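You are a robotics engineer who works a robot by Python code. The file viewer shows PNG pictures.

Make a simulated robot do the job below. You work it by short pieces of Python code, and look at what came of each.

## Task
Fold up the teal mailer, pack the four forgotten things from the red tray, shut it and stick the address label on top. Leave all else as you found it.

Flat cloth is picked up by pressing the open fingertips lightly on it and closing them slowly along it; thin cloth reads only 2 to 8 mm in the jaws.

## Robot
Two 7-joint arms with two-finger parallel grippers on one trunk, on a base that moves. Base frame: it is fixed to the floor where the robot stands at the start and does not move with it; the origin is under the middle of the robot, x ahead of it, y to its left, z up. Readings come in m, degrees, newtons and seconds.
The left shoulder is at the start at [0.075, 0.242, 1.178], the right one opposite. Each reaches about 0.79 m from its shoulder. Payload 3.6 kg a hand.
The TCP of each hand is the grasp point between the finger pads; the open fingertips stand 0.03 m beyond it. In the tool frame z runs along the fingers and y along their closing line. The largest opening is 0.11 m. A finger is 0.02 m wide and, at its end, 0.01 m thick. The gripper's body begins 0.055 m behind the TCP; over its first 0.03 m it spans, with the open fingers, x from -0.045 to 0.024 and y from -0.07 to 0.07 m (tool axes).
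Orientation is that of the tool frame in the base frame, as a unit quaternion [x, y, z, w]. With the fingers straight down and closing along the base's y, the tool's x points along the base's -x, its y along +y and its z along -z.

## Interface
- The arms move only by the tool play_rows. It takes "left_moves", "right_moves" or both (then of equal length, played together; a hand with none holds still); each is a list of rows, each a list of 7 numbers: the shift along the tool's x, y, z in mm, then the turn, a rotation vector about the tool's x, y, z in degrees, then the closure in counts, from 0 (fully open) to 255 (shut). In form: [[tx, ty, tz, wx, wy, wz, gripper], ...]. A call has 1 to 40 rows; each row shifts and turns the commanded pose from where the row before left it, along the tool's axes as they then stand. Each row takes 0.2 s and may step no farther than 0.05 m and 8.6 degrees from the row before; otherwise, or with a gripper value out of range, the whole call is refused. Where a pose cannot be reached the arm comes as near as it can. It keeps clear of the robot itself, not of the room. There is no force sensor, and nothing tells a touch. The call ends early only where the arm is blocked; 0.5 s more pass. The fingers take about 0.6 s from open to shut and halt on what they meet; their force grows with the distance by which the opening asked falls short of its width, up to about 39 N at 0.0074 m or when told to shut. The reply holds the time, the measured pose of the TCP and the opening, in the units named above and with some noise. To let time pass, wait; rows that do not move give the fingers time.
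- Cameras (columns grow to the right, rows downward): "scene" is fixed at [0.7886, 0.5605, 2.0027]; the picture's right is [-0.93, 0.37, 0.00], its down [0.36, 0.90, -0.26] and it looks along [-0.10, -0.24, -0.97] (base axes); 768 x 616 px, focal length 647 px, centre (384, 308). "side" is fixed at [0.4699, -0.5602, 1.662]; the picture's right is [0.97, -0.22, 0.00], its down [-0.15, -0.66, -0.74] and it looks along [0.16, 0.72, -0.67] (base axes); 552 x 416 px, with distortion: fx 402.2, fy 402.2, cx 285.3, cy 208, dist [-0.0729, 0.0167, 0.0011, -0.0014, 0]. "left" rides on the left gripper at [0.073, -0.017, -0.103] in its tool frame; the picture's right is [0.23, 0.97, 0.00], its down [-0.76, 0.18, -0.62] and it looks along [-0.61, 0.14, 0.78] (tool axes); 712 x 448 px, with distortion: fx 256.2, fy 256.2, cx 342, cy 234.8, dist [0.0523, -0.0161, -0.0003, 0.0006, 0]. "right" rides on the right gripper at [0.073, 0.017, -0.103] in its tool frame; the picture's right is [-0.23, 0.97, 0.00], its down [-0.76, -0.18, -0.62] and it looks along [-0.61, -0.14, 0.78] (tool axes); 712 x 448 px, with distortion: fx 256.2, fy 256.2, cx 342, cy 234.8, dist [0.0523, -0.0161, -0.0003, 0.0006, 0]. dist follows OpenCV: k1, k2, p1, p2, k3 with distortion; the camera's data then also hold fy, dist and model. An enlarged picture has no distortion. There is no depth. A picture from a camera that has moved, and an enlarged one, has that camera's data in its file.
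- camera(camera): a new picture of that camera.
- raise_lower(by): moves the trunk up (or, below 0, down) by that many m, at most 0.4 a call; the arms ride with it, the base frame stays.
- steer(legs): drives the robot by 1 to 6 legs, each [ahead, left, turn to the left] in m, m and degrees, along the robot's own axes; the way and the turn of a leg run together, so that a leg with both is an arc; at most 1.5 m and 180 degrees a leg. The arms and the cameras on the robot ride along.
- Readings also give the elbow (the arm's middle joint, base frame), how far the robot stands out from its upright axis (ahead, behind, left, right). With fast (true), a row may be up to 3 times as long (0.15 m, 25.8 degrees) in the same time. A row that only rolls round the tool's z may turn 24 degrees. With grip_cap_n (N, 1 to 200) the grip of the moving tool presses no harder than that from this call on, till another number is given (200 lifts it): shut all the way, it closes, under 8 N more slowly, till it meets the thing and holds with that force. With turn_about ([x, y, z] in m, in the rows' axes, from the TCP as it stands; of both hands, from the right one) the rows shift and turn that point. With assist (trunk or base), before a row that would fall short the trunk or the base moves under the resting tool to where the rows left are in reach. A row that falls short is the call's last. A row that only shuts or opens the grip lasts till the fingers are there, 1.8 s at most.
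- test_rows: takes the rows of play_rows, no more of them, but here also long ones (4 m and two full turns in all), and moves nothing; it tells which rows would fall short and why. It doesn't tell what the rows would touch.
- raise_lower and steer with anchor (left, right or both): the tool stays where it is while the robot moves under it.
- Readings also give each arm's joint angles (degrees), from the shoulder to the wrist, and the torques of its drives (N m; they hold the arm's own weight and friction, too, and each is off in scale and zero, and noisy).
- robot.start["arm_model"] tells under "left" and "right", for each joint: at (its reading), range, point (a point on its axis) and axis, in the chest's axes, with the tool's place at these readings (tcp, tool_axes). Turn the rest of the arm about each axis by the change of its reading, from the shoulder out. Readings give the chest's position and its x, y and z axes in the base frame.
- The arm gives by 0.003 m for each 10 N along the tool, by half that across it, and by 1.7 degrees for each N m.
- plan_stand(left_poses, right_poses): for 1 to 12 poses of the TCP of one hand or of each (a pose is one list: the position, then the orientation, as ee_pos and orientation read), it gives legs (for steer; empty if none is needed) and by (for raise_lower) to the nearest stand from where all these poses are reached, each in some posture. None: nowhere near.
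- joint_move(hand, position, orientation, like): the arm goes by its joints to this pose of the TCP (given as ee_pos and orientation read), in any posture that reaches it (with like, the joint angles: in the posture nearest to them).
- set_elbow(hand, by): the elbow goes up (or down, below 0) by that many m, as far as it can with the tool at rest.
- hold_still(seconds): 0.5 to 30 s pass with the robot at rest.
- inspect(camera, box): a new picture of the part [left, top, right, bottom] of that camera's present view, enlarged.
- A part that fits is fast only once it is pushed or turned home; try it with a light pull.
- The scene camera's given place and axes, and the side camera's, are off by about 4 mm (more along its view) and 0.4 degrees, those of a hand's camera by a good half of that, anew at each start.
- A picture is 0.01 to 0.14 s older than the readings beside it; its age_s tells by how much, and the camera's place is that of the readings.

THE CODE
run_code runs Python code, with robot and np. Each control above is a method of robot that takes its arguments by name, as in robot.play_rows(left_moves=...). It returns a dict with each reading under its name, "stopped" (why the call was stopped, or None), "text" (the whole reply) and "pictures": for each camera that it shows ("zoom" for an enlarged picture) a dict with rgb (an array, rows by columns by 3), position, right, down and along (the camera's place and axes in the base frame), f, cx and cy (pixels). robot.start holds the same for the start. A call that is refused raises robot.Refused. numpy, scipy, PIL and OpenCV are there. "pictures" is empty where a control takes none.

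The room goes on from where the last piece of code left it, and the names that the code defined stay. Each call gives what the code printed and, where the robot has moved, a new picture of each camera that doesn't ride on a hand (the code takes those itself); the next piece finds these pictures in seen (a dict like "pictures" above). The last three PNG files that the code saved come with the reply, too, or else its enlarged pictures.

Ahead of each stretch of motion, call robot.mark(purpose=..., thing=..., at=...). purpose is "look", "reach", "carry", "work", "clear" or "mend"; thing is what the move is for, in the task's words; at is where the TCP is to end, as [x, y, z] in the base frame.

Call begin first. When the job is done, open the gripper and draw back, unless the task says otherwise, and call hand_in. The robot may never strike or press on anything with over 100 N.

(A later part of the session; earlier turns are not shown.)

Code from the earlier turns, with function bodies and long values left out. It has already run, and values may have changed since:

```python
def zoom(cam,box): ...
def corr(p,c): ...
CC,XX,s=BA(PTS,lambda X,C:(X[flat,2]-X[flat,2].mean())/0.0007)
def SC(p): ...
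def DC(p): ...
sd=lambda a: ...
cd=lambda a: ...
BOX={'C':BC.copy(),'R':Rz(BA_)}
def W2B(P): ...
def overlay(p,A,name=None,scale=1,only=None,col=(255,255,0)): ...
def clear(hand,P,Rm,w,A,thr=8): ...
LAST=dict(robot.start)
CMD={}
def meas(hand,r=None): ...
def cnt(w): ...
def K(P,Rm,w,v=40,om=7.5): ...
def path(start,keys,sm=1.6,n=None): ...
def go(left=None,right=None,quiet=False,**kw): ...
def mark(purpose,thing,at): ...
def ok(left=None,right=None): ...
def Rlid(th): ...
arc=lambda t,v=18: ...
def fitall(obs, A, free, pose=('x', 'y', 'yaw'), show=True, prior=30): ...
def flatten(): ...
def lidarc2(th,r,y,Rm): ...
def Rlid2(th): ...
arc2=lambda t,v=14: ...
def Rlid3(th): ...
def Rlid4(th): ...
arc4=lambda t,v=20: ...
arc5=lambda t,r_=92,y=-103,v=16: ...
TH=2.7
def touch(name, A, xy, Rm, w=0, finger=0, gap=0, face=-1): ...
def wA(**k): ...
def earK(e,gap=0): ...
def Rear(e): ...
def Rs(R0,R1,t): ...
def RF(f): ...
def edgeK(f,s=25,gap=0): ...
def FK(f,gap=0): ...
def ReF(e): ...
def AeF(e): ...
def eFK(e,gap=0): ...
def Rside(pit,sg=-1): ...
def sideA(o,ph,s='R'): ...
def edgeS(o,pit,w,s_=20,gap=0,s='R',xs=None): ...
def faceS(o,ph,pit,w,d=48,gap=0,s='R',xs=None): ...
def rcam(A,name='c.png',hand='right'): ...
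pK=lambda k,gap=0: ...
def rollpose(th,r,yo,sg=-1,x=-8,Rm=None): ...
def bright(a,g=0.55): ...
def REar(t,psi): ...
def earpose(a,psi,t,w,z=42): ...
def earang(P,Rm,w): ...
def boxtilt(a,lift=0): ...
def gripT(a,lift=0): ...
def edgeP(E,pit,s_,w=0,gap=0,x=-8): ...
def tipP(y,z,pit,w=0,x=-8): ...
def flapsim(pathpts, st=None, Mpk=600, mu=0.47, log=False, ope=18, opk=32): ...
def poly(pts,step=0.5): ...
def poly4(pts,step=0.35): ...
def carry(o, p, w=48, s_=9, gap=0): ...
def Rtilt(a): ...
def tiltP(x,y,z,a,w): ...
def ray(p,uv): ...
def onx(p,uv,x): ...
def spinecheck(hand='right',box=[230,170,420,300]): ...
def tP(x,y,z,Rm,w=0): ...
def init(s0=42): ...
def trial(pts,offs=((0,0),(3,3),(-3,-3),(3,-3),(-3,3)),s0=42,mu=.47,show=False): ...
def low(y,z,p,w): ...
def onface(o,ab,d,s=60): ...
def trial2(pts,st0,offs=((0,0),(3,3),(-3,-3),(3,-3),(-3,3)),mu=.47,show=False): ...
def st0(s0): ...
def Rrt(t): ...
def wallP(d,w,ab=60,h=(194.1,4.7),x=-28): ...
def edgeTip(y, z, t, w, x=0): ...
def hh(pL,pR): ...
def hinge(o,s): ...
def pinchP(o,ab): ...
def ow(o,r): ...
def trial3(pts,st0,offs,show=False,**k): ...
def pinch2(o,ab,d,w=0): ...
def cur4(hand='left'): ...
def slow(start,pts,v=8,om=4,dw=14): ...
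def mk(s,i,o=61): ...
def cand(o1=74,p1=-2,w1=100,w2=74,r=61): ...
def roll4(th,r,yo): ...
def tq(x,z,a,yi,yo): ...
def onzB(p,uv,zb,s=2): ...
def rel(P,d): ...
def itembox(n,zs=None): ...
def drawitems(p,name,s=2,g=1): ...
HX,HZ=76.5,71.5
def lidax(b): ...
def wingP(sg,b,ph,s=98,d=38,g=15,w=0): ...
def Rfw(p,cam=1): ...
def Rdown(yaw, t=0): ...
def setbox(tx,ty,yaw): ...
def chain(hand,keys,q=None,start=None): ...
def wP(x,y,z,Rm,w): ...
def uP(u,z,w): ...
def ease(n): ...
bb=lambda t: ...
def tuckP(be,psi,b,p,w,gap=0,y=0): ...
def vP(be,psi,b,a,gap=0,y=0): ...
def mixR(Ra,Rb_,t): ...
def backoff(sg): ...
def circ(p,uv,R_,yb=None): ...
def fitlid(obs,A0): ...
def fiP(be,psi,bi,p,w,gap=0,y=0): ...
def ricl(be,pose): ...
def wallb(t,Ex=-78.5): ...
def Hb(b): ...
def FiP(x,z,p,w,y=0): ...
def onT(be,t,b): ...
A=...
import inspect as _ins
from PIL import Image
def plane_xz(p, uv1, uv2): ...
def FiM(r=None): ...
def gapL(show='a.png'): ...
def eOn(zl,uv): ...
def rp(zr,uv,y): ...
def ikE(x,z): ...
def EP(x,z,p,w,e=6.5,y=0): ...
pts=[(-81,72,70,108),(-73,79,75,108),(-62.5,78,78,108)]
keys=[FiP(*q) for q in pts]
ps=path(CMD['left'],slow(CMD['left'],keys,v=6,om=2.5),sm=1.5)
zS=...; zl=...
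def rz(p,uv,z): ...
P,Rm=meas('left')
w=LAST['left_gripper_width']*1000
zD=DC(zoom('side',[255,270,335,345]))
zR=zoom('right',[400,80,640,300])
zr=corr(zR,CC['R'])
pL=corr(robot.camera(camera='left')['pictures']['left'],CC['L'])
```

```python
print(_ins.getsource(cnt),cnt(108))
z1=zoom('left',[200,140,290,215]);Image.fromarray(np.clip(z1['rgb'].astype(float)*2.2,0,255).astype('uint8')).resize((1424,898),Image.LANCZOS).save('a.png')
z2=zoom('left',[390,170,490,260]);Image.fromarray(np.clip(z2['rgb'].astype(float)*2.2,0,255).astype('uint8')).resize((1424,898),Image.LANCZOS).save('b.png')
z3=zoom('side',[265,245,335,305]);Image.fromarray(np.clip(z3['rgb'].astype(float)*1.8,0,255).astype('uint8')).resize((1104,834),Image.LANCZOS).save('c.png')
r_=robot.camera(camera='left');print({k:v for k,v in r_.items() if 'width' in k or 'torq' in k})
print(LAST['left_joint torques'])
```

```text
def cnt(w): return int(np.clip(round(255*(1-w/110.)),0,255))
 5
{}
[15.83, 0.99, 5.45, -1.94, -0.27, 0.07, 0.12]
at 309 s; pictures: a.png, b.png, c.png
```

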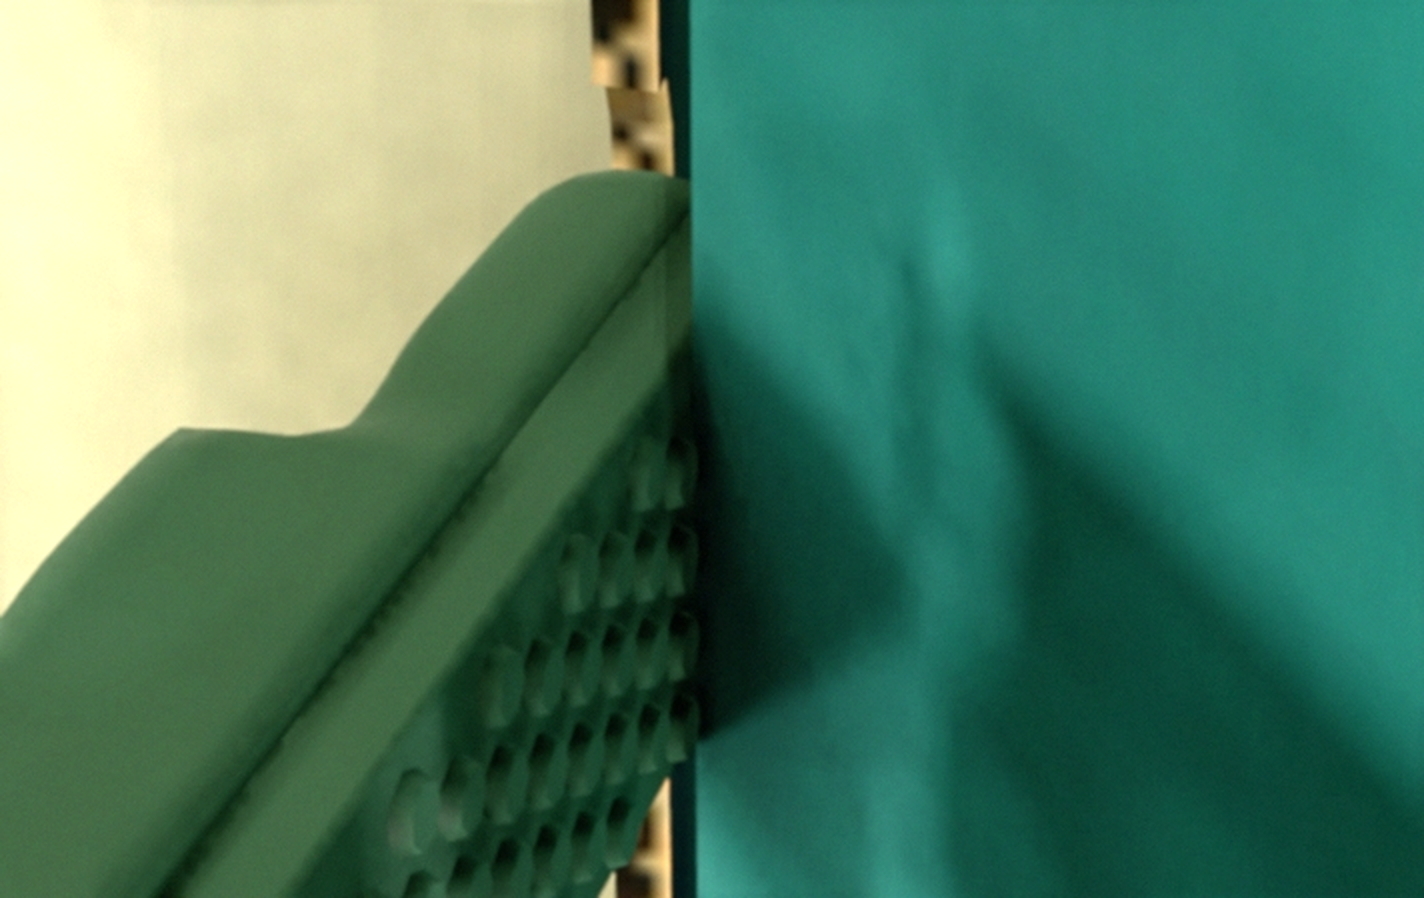

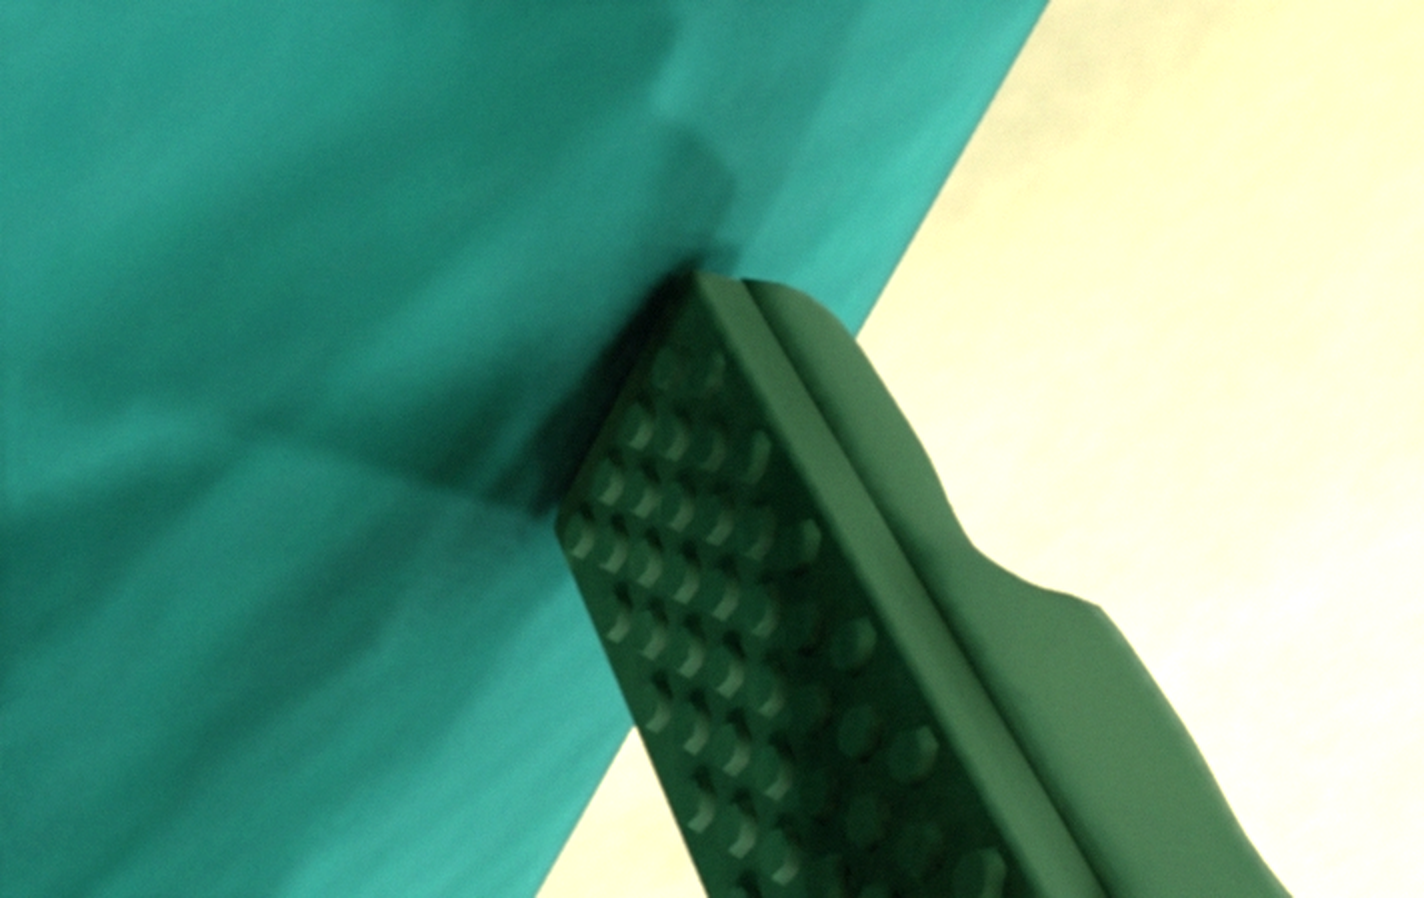

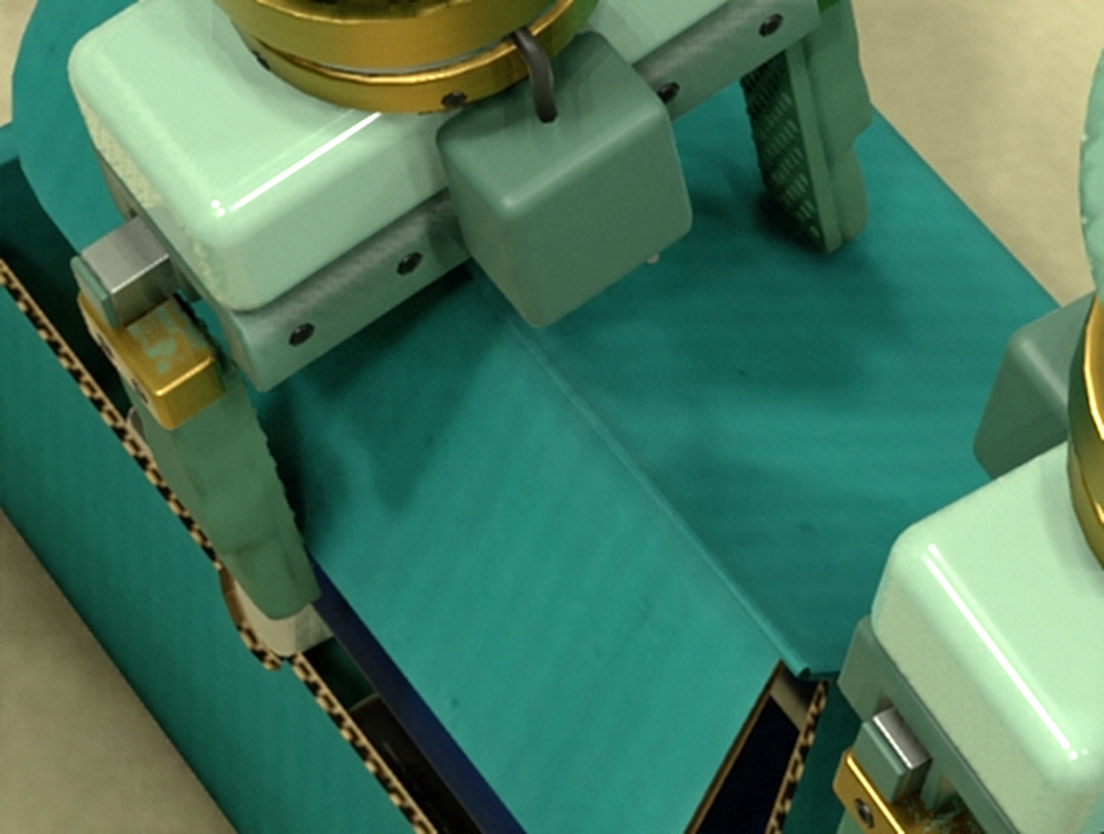

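```python
zD=DC(zoom('side',[255,270,335,345]));zS=SC(zoom('scene',[260,90,450,280]))
def t2(obs):
    M=np.zeros((3,3));b=np.zeros(3);rs=[]
    for p,uv in obs:
        o,d=ray(p,uv);d=d/np.linalg.norm(d);Q=np.eye(3)-np.outer(d,d);M+=Q;b+=Q@o;rs.append((Q,o))
    X=np.linalg.solve(M,b);return W2B(X).round(1),[round(float(np.linalg.norm(Q@(X-o))*1000),1) for Q,o in rs]
h=lambda u,v:((u+.5)/2-.5,(v+.5)/2-.5)
print('lid right front',t2([(zD,h(803,260)),(zS,h(590,145))]))
print('side at y=-107',rp(zD,h(803,260),-107),'scene at y=-107',rp(zS,h(590,145),-107))
print('wall corner',rz(zD,h(672,606),71))
```

```text
lid right front (array([ -40.5, -107.2,  149.5]), [0.0, 0.0])
side at y=-107 [ -40.3 -107.   149.1] scene at y=-107 [ -40.3 -107.   149.9]
wall corner [ -75.6 -118.    71. ]
at 309 s; pictures: 686_zoom.png, 687_zoom.png
```

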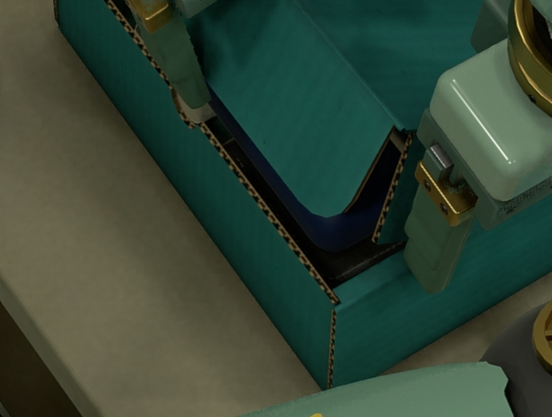

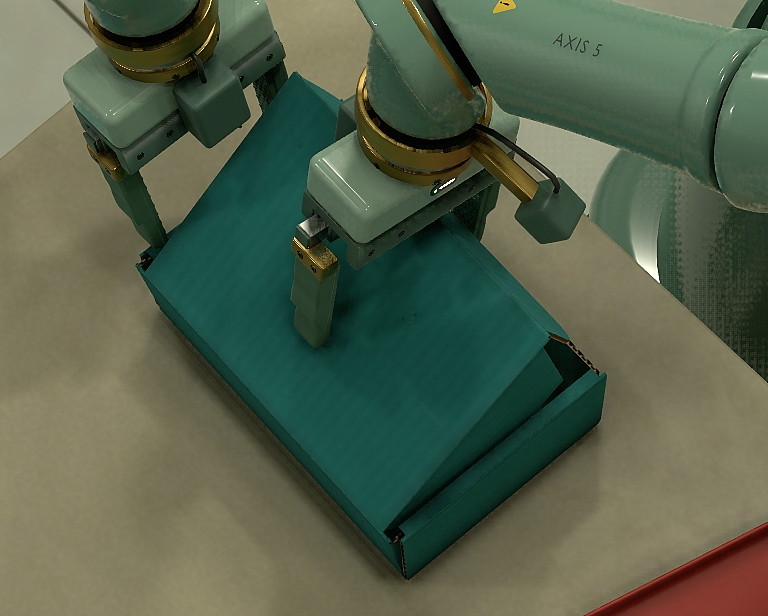

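```python
HX2=78.0
def onLid(be,s): return np.array([HX2-s*cd(be)+TH*sd(be),HZ+s*sd(be)+TH*cd(be)])
def rP(be,s=125,y=-82,t=20,w=90,dz=0,dx=0):
    q=onLid(be,s);return tP(q[0]+w/2+10+dx,y,q[1]+10*sd(t)+dz,Rrt(t),w)
P0,R0,_=CMD['right']
keys=[K(P0-R0[:,2]*0.03,R0,90,22),K(*tP(17,-134,130,Rrt(14),90),30),K(*tP(23,-116,160,Rrt(19),90),28),K(*rP(33,dz=9,y=-84),20),K(*rP(33,dz=1),6)]
ps=path(CMD['right'],keys,sm=1.5)
A.update(lid=90.5-33,tuck=108)
for p_ in ps: print(W2B(p_[0]+p_[1][:,2]*.03).round(),hh(meas('left')+(107,),p_),[c for c in clear('right',*p_,A,5) if c.split('/')[0] in('lid','tuck','wR')])
print(ok(right=ps))
```

```text
[  15. -125.   67.] 52 []
[  15. -128.   86.] 53 []
[  16. -131.  111.] 62 []
[  19. -128.  137.] 67 []
[  23. -115.  154.] 60 []
[ 27. -97. 157.] 47 []
[ 29. -85. 153.] 37 []
[ 30. -82. 148.] 34 []
[ 30. -82. 146.] 34 []
right 9 rows: every row is in reach | own (array([ 91.,  27., -83.,  79., 123., -92., -13.]), array([ 0. ,  0. , 34.1,  5.9]))
True
at 309 s; pictures: scene, side
```

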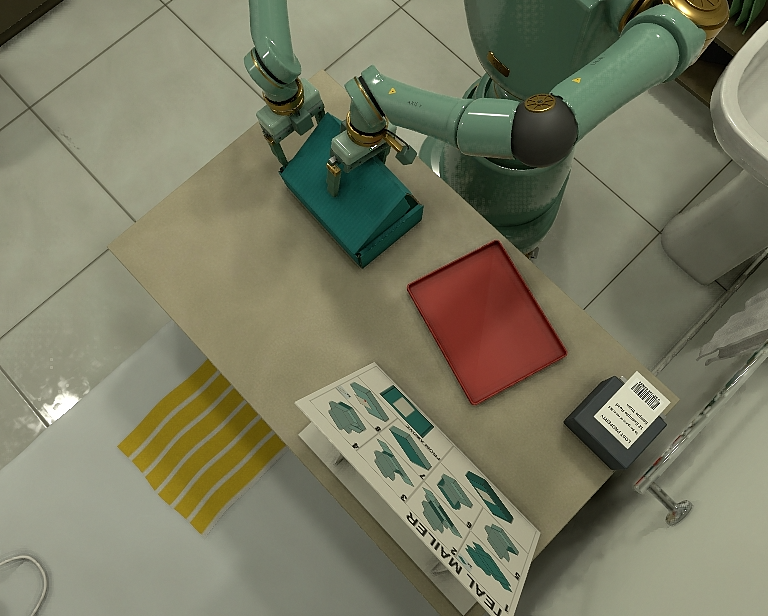

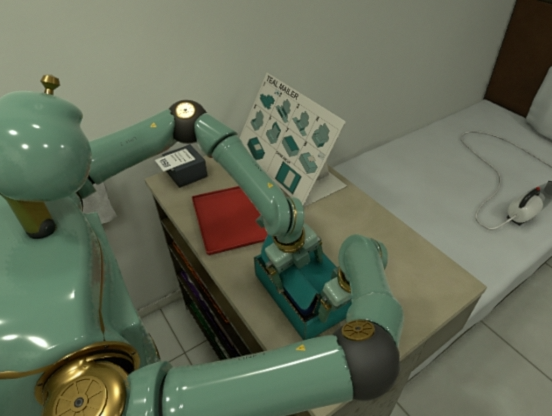

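```python
print([hh(FiP(-63,78.6,p,107),rP(b,dz=-4)) for b,p in((33,78),(27,81),(19,84.5))])
mark('reach','lid of the mailer',ps[-1][0]);r=go(right=ps)
Fi,Ri,pm=FiM();print(Fi.round(1),Ri.round(1),pm)
zl=gapL()
for uv in[(293,5),(311,5)]:print(uv,rz(zl,uv,71))
zD=DC(zoom('side',[240,235,360,350]));overlay(zD,A,'b.png',2,only=['lid','F','oR'])
zS=SC(zoom('scene',[260,90,450,280]));overlay(zS,A,'c.png',1,only=['lid','F','oL'])
```

```text
[33, 30, 26]
t 311.1 rows 9
left B [-19.   -0.8 119.7] err mm [-3.1 -0.8  1.1] deg [ 0.3 -0.3 -0.2] w 106.1 q [111, 6, -118, 89, 110, -74, 14]
right B [ 30.8 -93.3 176.5] err mm [ 1.2 -1.   2. ] deg [-0.4  0.2 -0.1] w 89.7 q [110, 26, -112, 80, 138, -72, -25]
[-64.4  -0.5  79.1] [ 39.2  -1.  101.7] 77.67791829141892
(293, 5) [-73.5  36.6  71. ]
(311, 5) [-70.7  37.1  71. ]
at 311 s; pictures: scene, side, a.png, b.png, c.png
```

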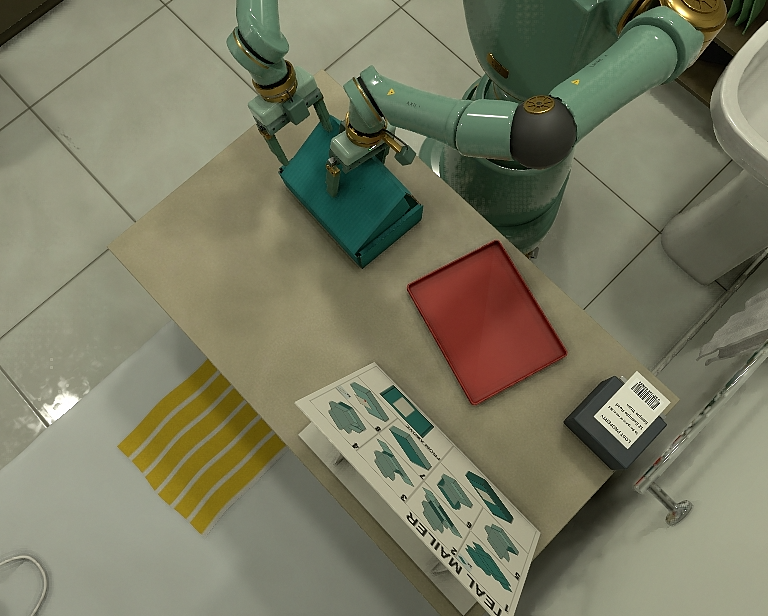

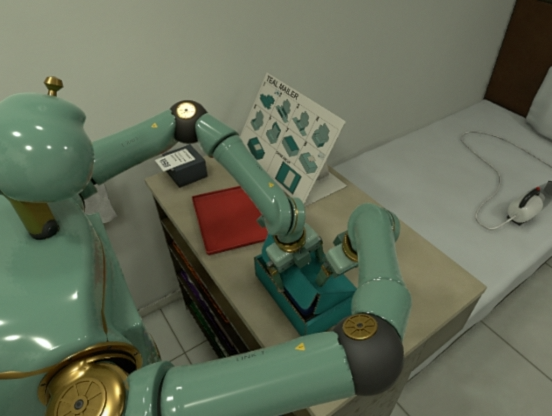

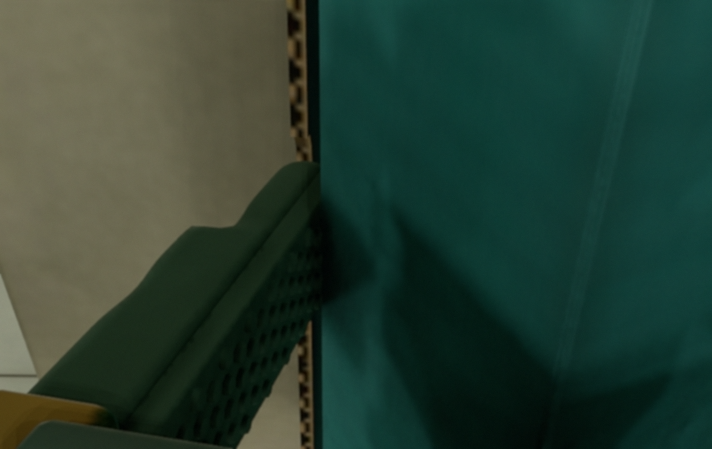

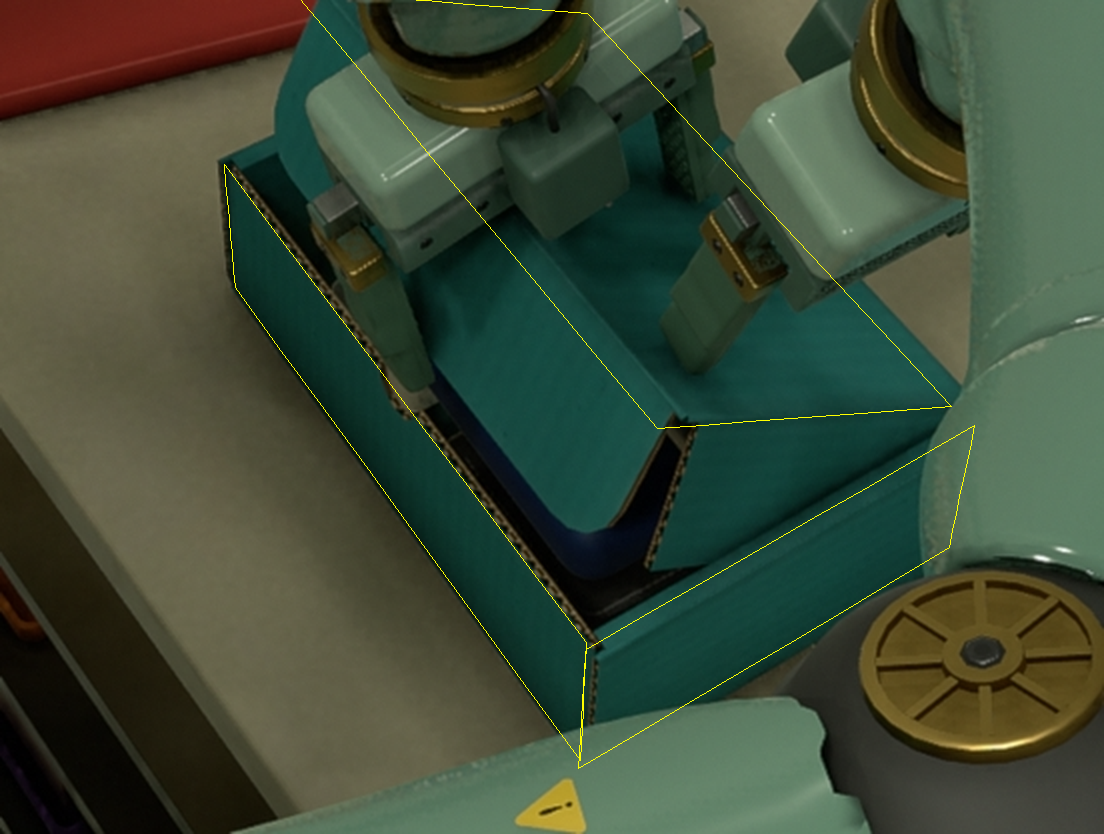

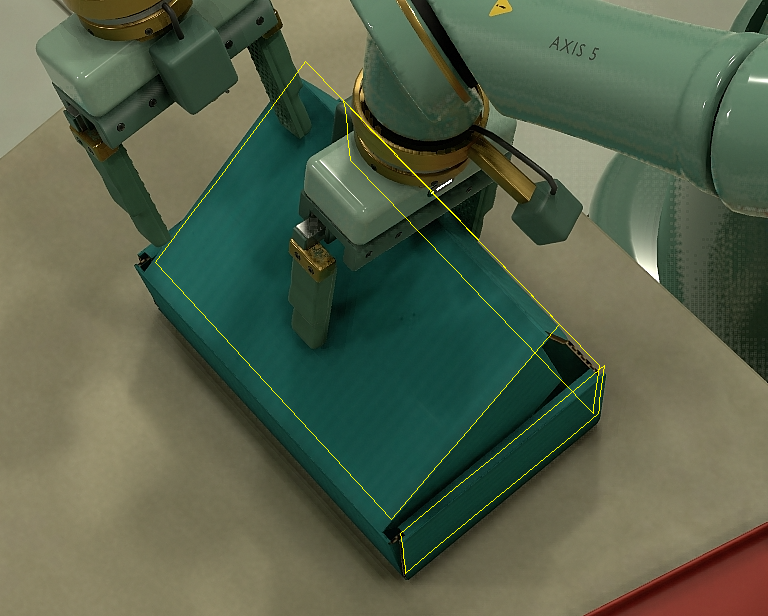

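```python
n=11;bc=33+(15.5-33)*ease(n)
pr=[rP(b,dz=1,dx=-1.5*(33-b)/17.5) for b in bc]
ba=np.minimum(33.5,bc+3.5)
pl=[FiP(-62.5+1.0*(33.5-b)/14.5,78,np.interp(b,[19,24,28,33.5],[84.5,82.8,80.9,78]),108) for b in ba]
if ok(left=pl,right=pr):
    mark('work','lid of the mailer',pr[-1][0]);r=go(left=pl,right=pr)
    Fi,Ri,pm=FiM();print(Fi.round(1),Ri.round(1),pm)
    zl=gapL();A.update(lid=90.5-19,tuck=113)
    zD=DC(zoom('side',[240,235,360,350]));overlay(zD,A,'b.png',2,only=['lid','F','oR'])
    zS=SC(zoom('scene',[260,90,450,280]));overlay(zS,A,'c.png',2,only=['lid','F','oL'])
```

```text
left 11 rows: every row is in reach | own (array([  91.,   10.,  -92.,   81.,  109., -101.,   14.]), array([ 0. ,  0. , 31.2,  4.5]))
right 11 rows: every row is in reach | own (array([ 87.,  29., -82.,  85., 118., -90., -11.]), array([ 0. ,  0. , 30.5,  6.2]))
t 313.5 rows 11
left B [-15.6  -0.  115.5] err mm [-5.  -0.   2.5] deg [ 0.2 -0.8 -0.1] w 107.7 q [108, 6, -116, 82, 119, -77, 7]
right B [ 16.4 -93.4 153.6] err mm [ 4.7 -1.2 13.5] deg [ 0.6  0.6 -0.3] w 87.7 q [107, 27, -112, 83, 134, -68, -25]
[-65.9   0.3  79.8] [41.2 -0.1 91.6] 83.70814007055995
at 314 s; pictures: scene, side, a.png, b.png, c.png
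```

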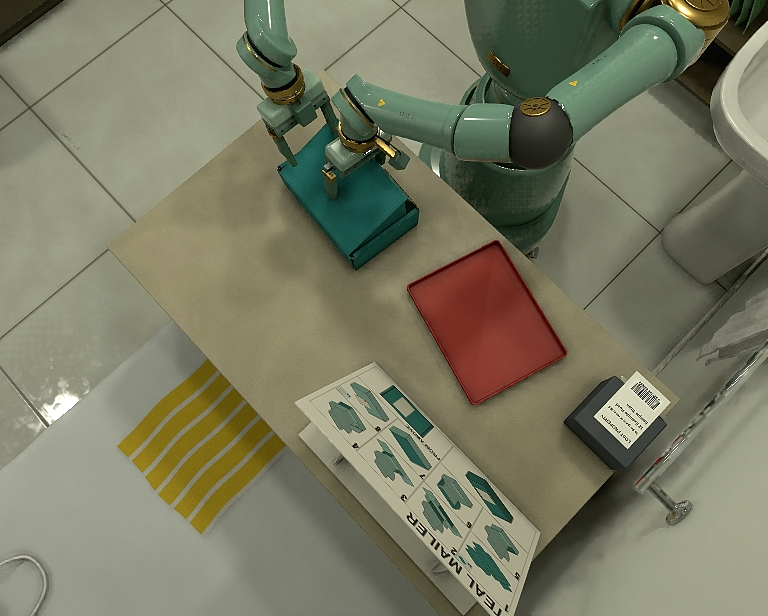

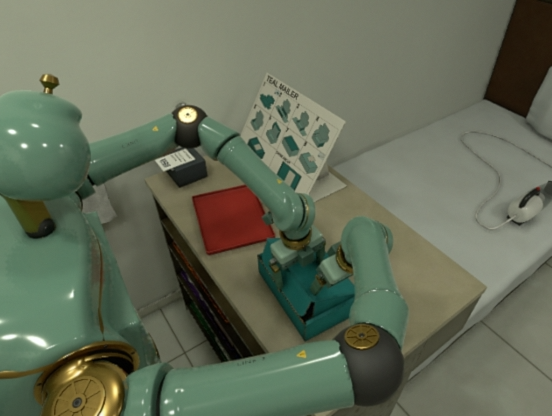

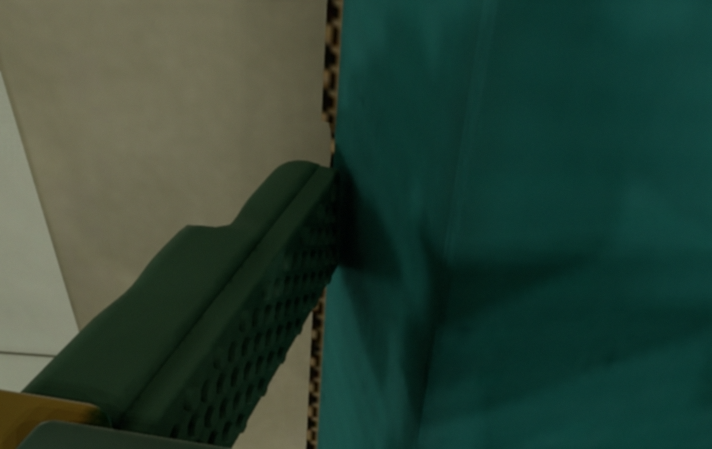

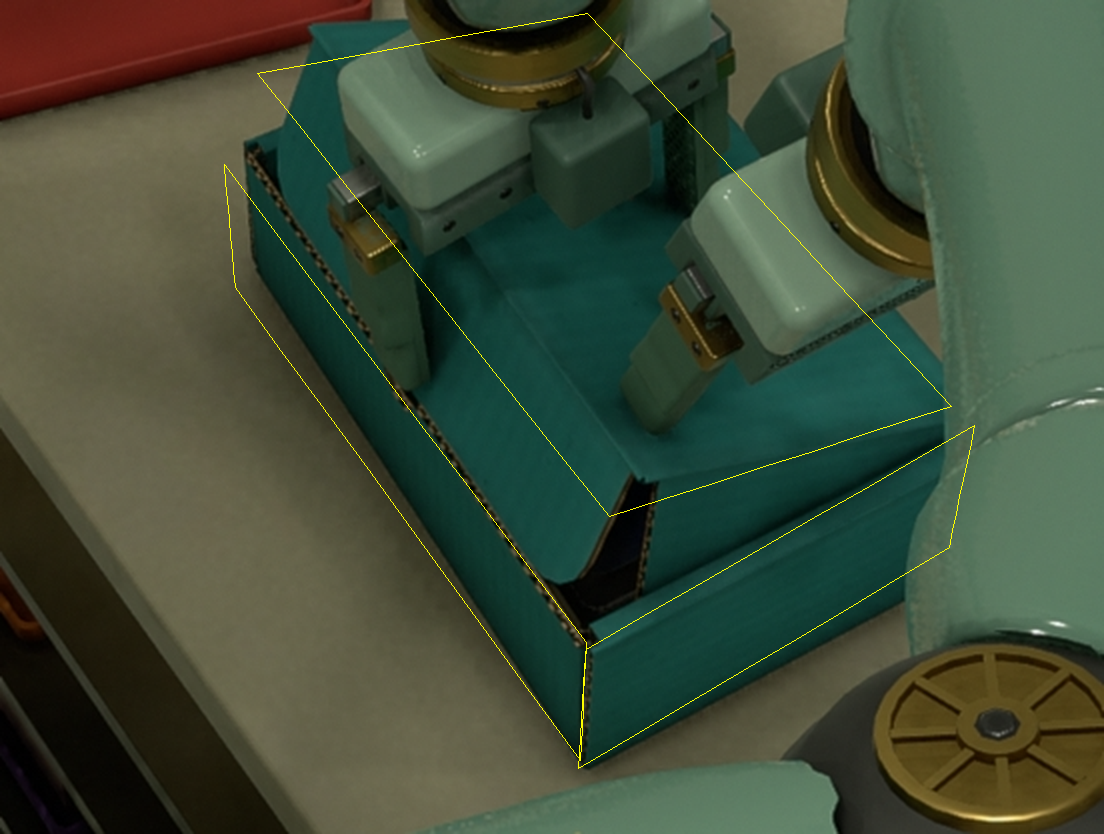

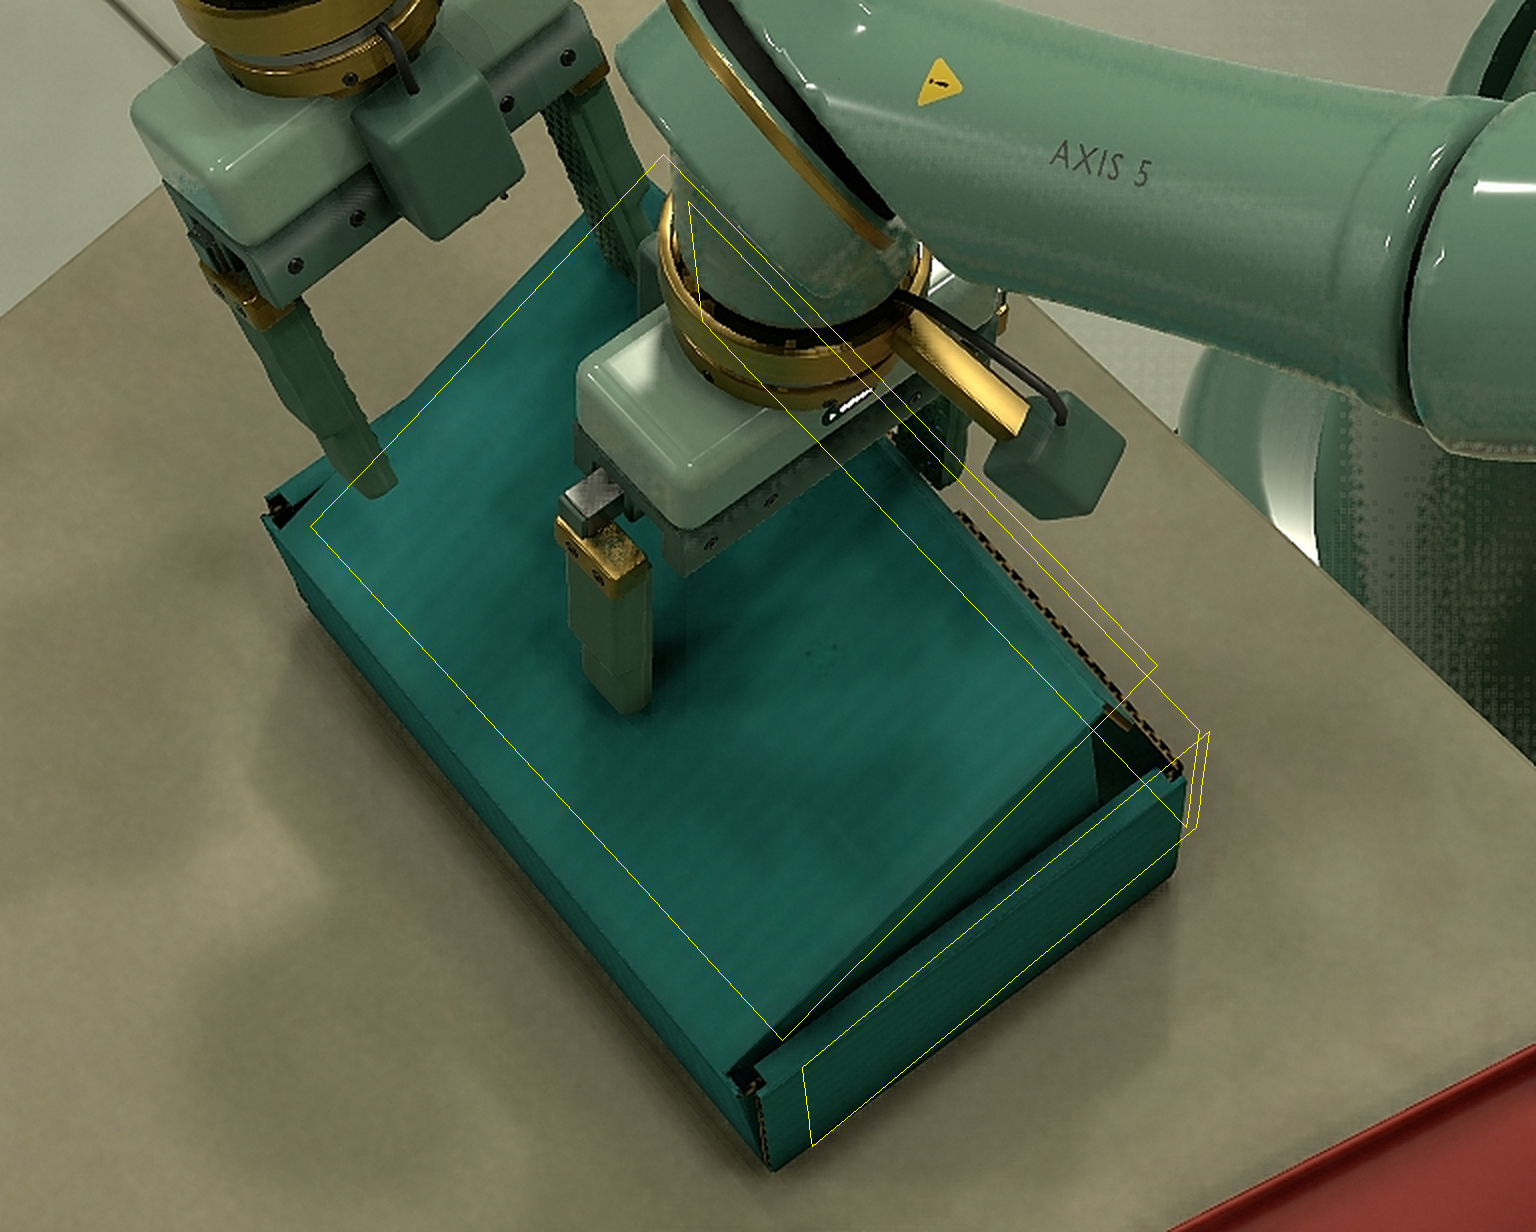

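```python
def sv(z,name,g=1.0,s=2):
    im=Image.fromarray(np.clip(z['rgb'].astype(float)*g,0,255).astype('uint8'));im.resize((im.width*s,im.height*s),Image.LANCZOS).save(name)
zD=zoom('side',[270,285,325,330]);sv(zD,'a.png',1.8)
zL=zoom('left',[190,0,310,130]);sv(zL,'b.png',2)
pR=robot.camera(camera='right')['pictures']['right'];sv(pR,'c.png',1.2)
```

```text
at 314 s; pictures: a.png, b.png, c.png
```

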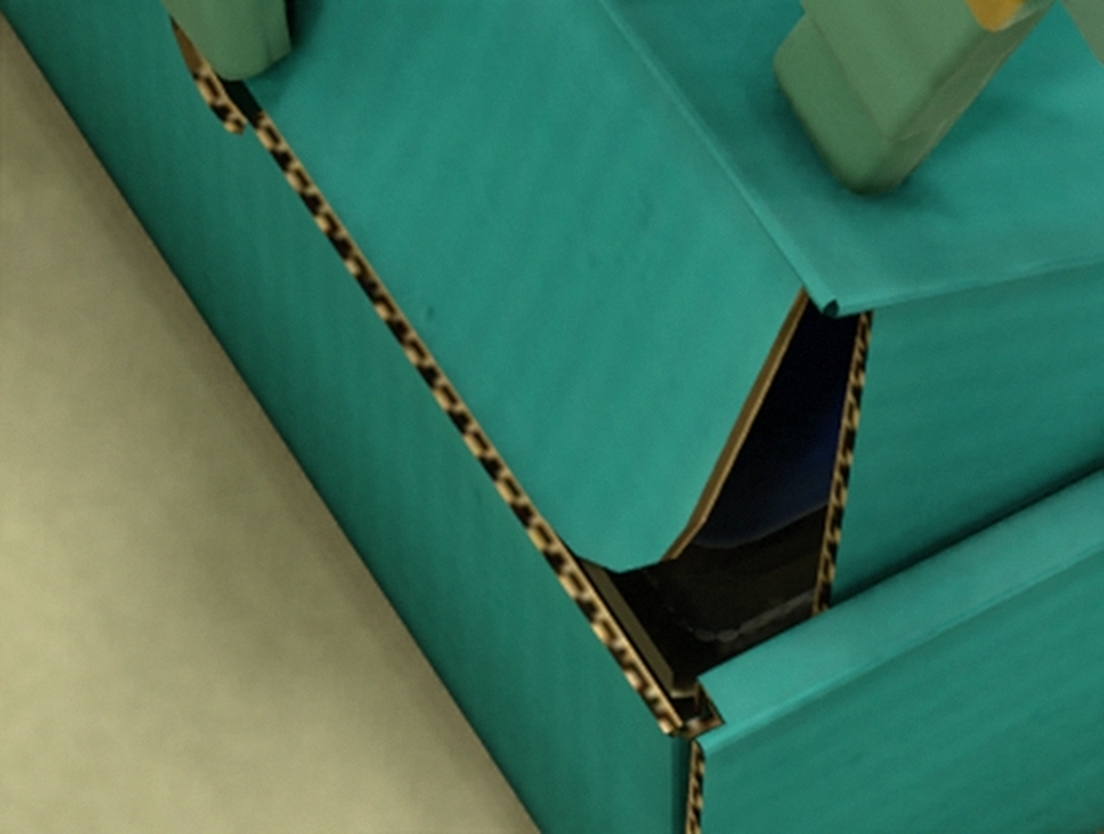

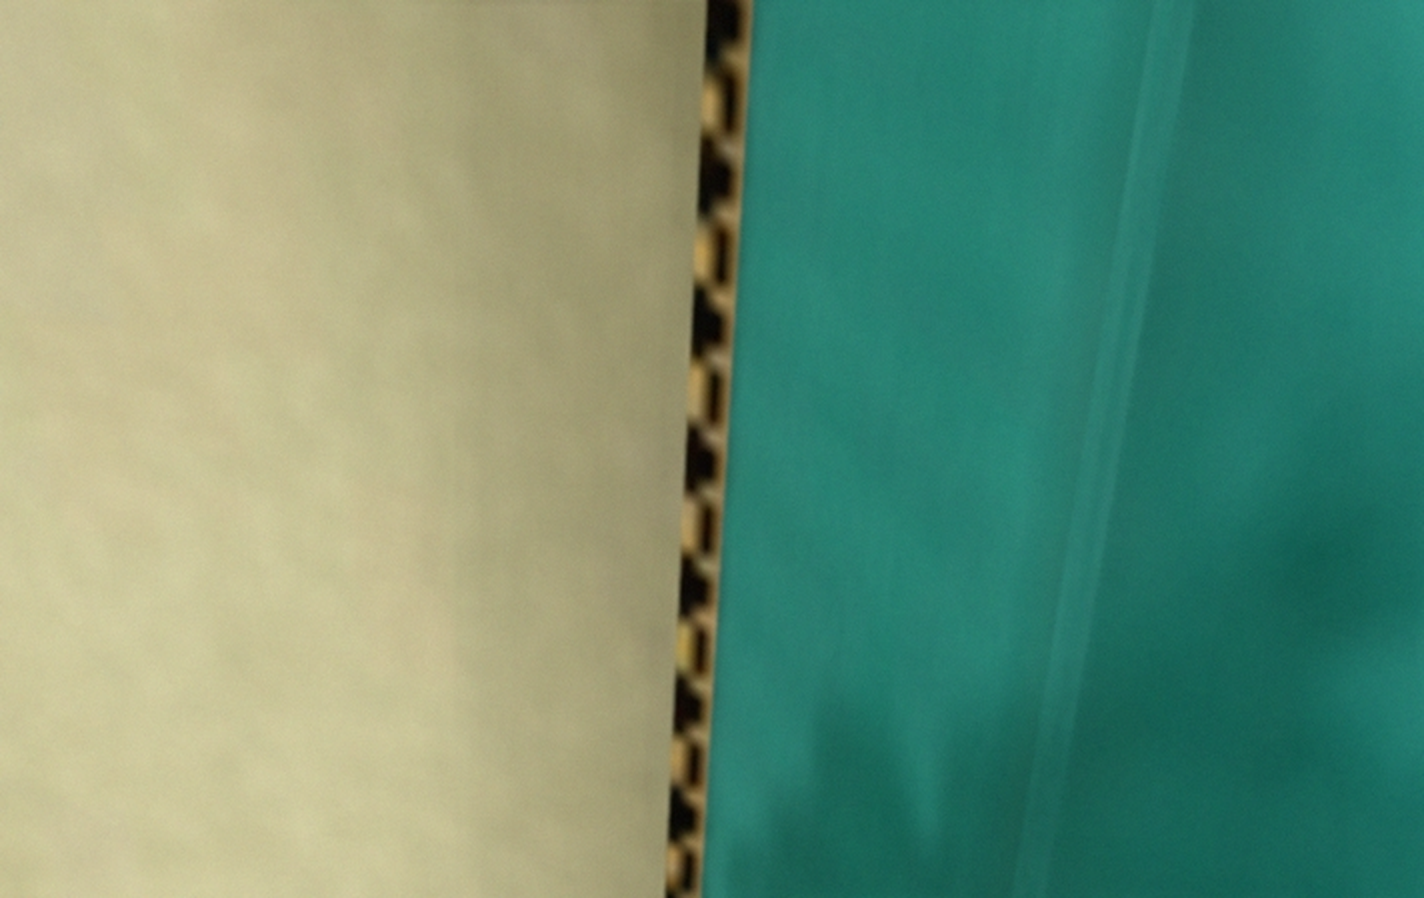

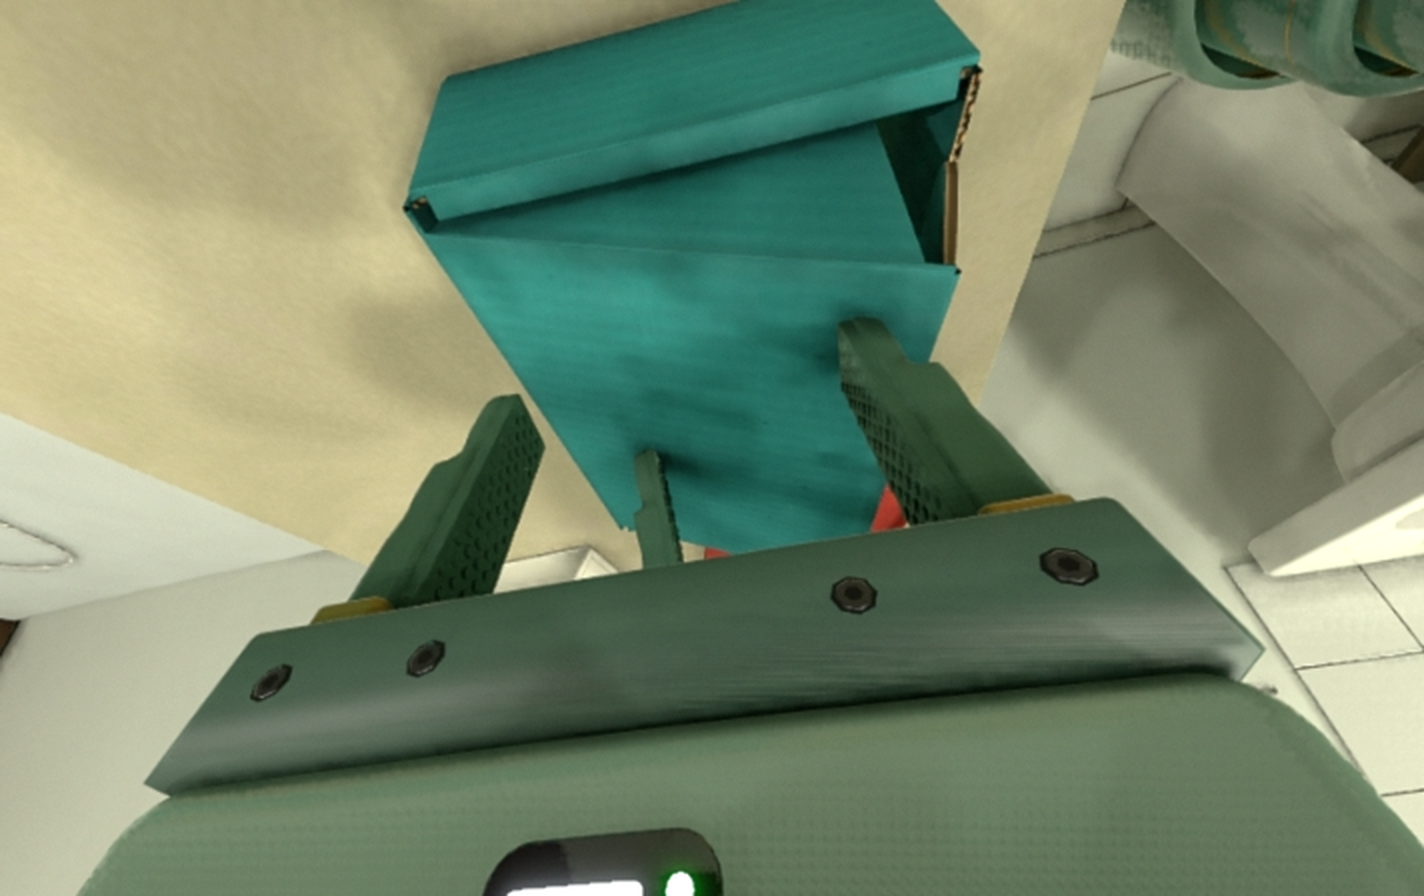

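```python
P0,R0,_=CMD['left'];Pr,Rr,wr=CMD['right']
f=[0.25,0.5,0.75,1,1]
pl=[(rel(P0,[2*a,0,0.8*a]),R0,108-14*a) for a in f]
pr=[(rel(Pr,[0,0,d]),Rr,wr) for d in (2,3.5,3.5,2,0)]
mark('work','tuck flap of the mailer',pl[-1][0]);r=go(left=pl,right=pr)
Fi,Ri,pm=FiM();print(Fi.round(1),Ri.round(1),pm)
zD=zoom('side',[250,255,345,335]);sv(zD,'a.png',1.6)
zl=gapL('b.png')
pR=robot.camera(camera='right')['pictures']['right'];sv(pR,'c.png',1.2)
```

```text
t 315.3 rows 5
left B [-10.7   0.  113. ] err mm [-2.1  0.  -0.8] deg [0.4 0.2 0.2] w 94.4 q [107, 5, -116, 80, 120, -77, 5]
right B [  9.8 -92.  140.9] err mm [-1.9  0.3  0.8] deg [-0.   0.2  0.2] w 90.3 q [106, 27, -112, 85, 132, -66, -24]
[-55.    0.1  78.7] [39.   0.4 87.5] 84.66864762979708
at 315 s; pictures: scene, side, a.png, b.png, c.png
```

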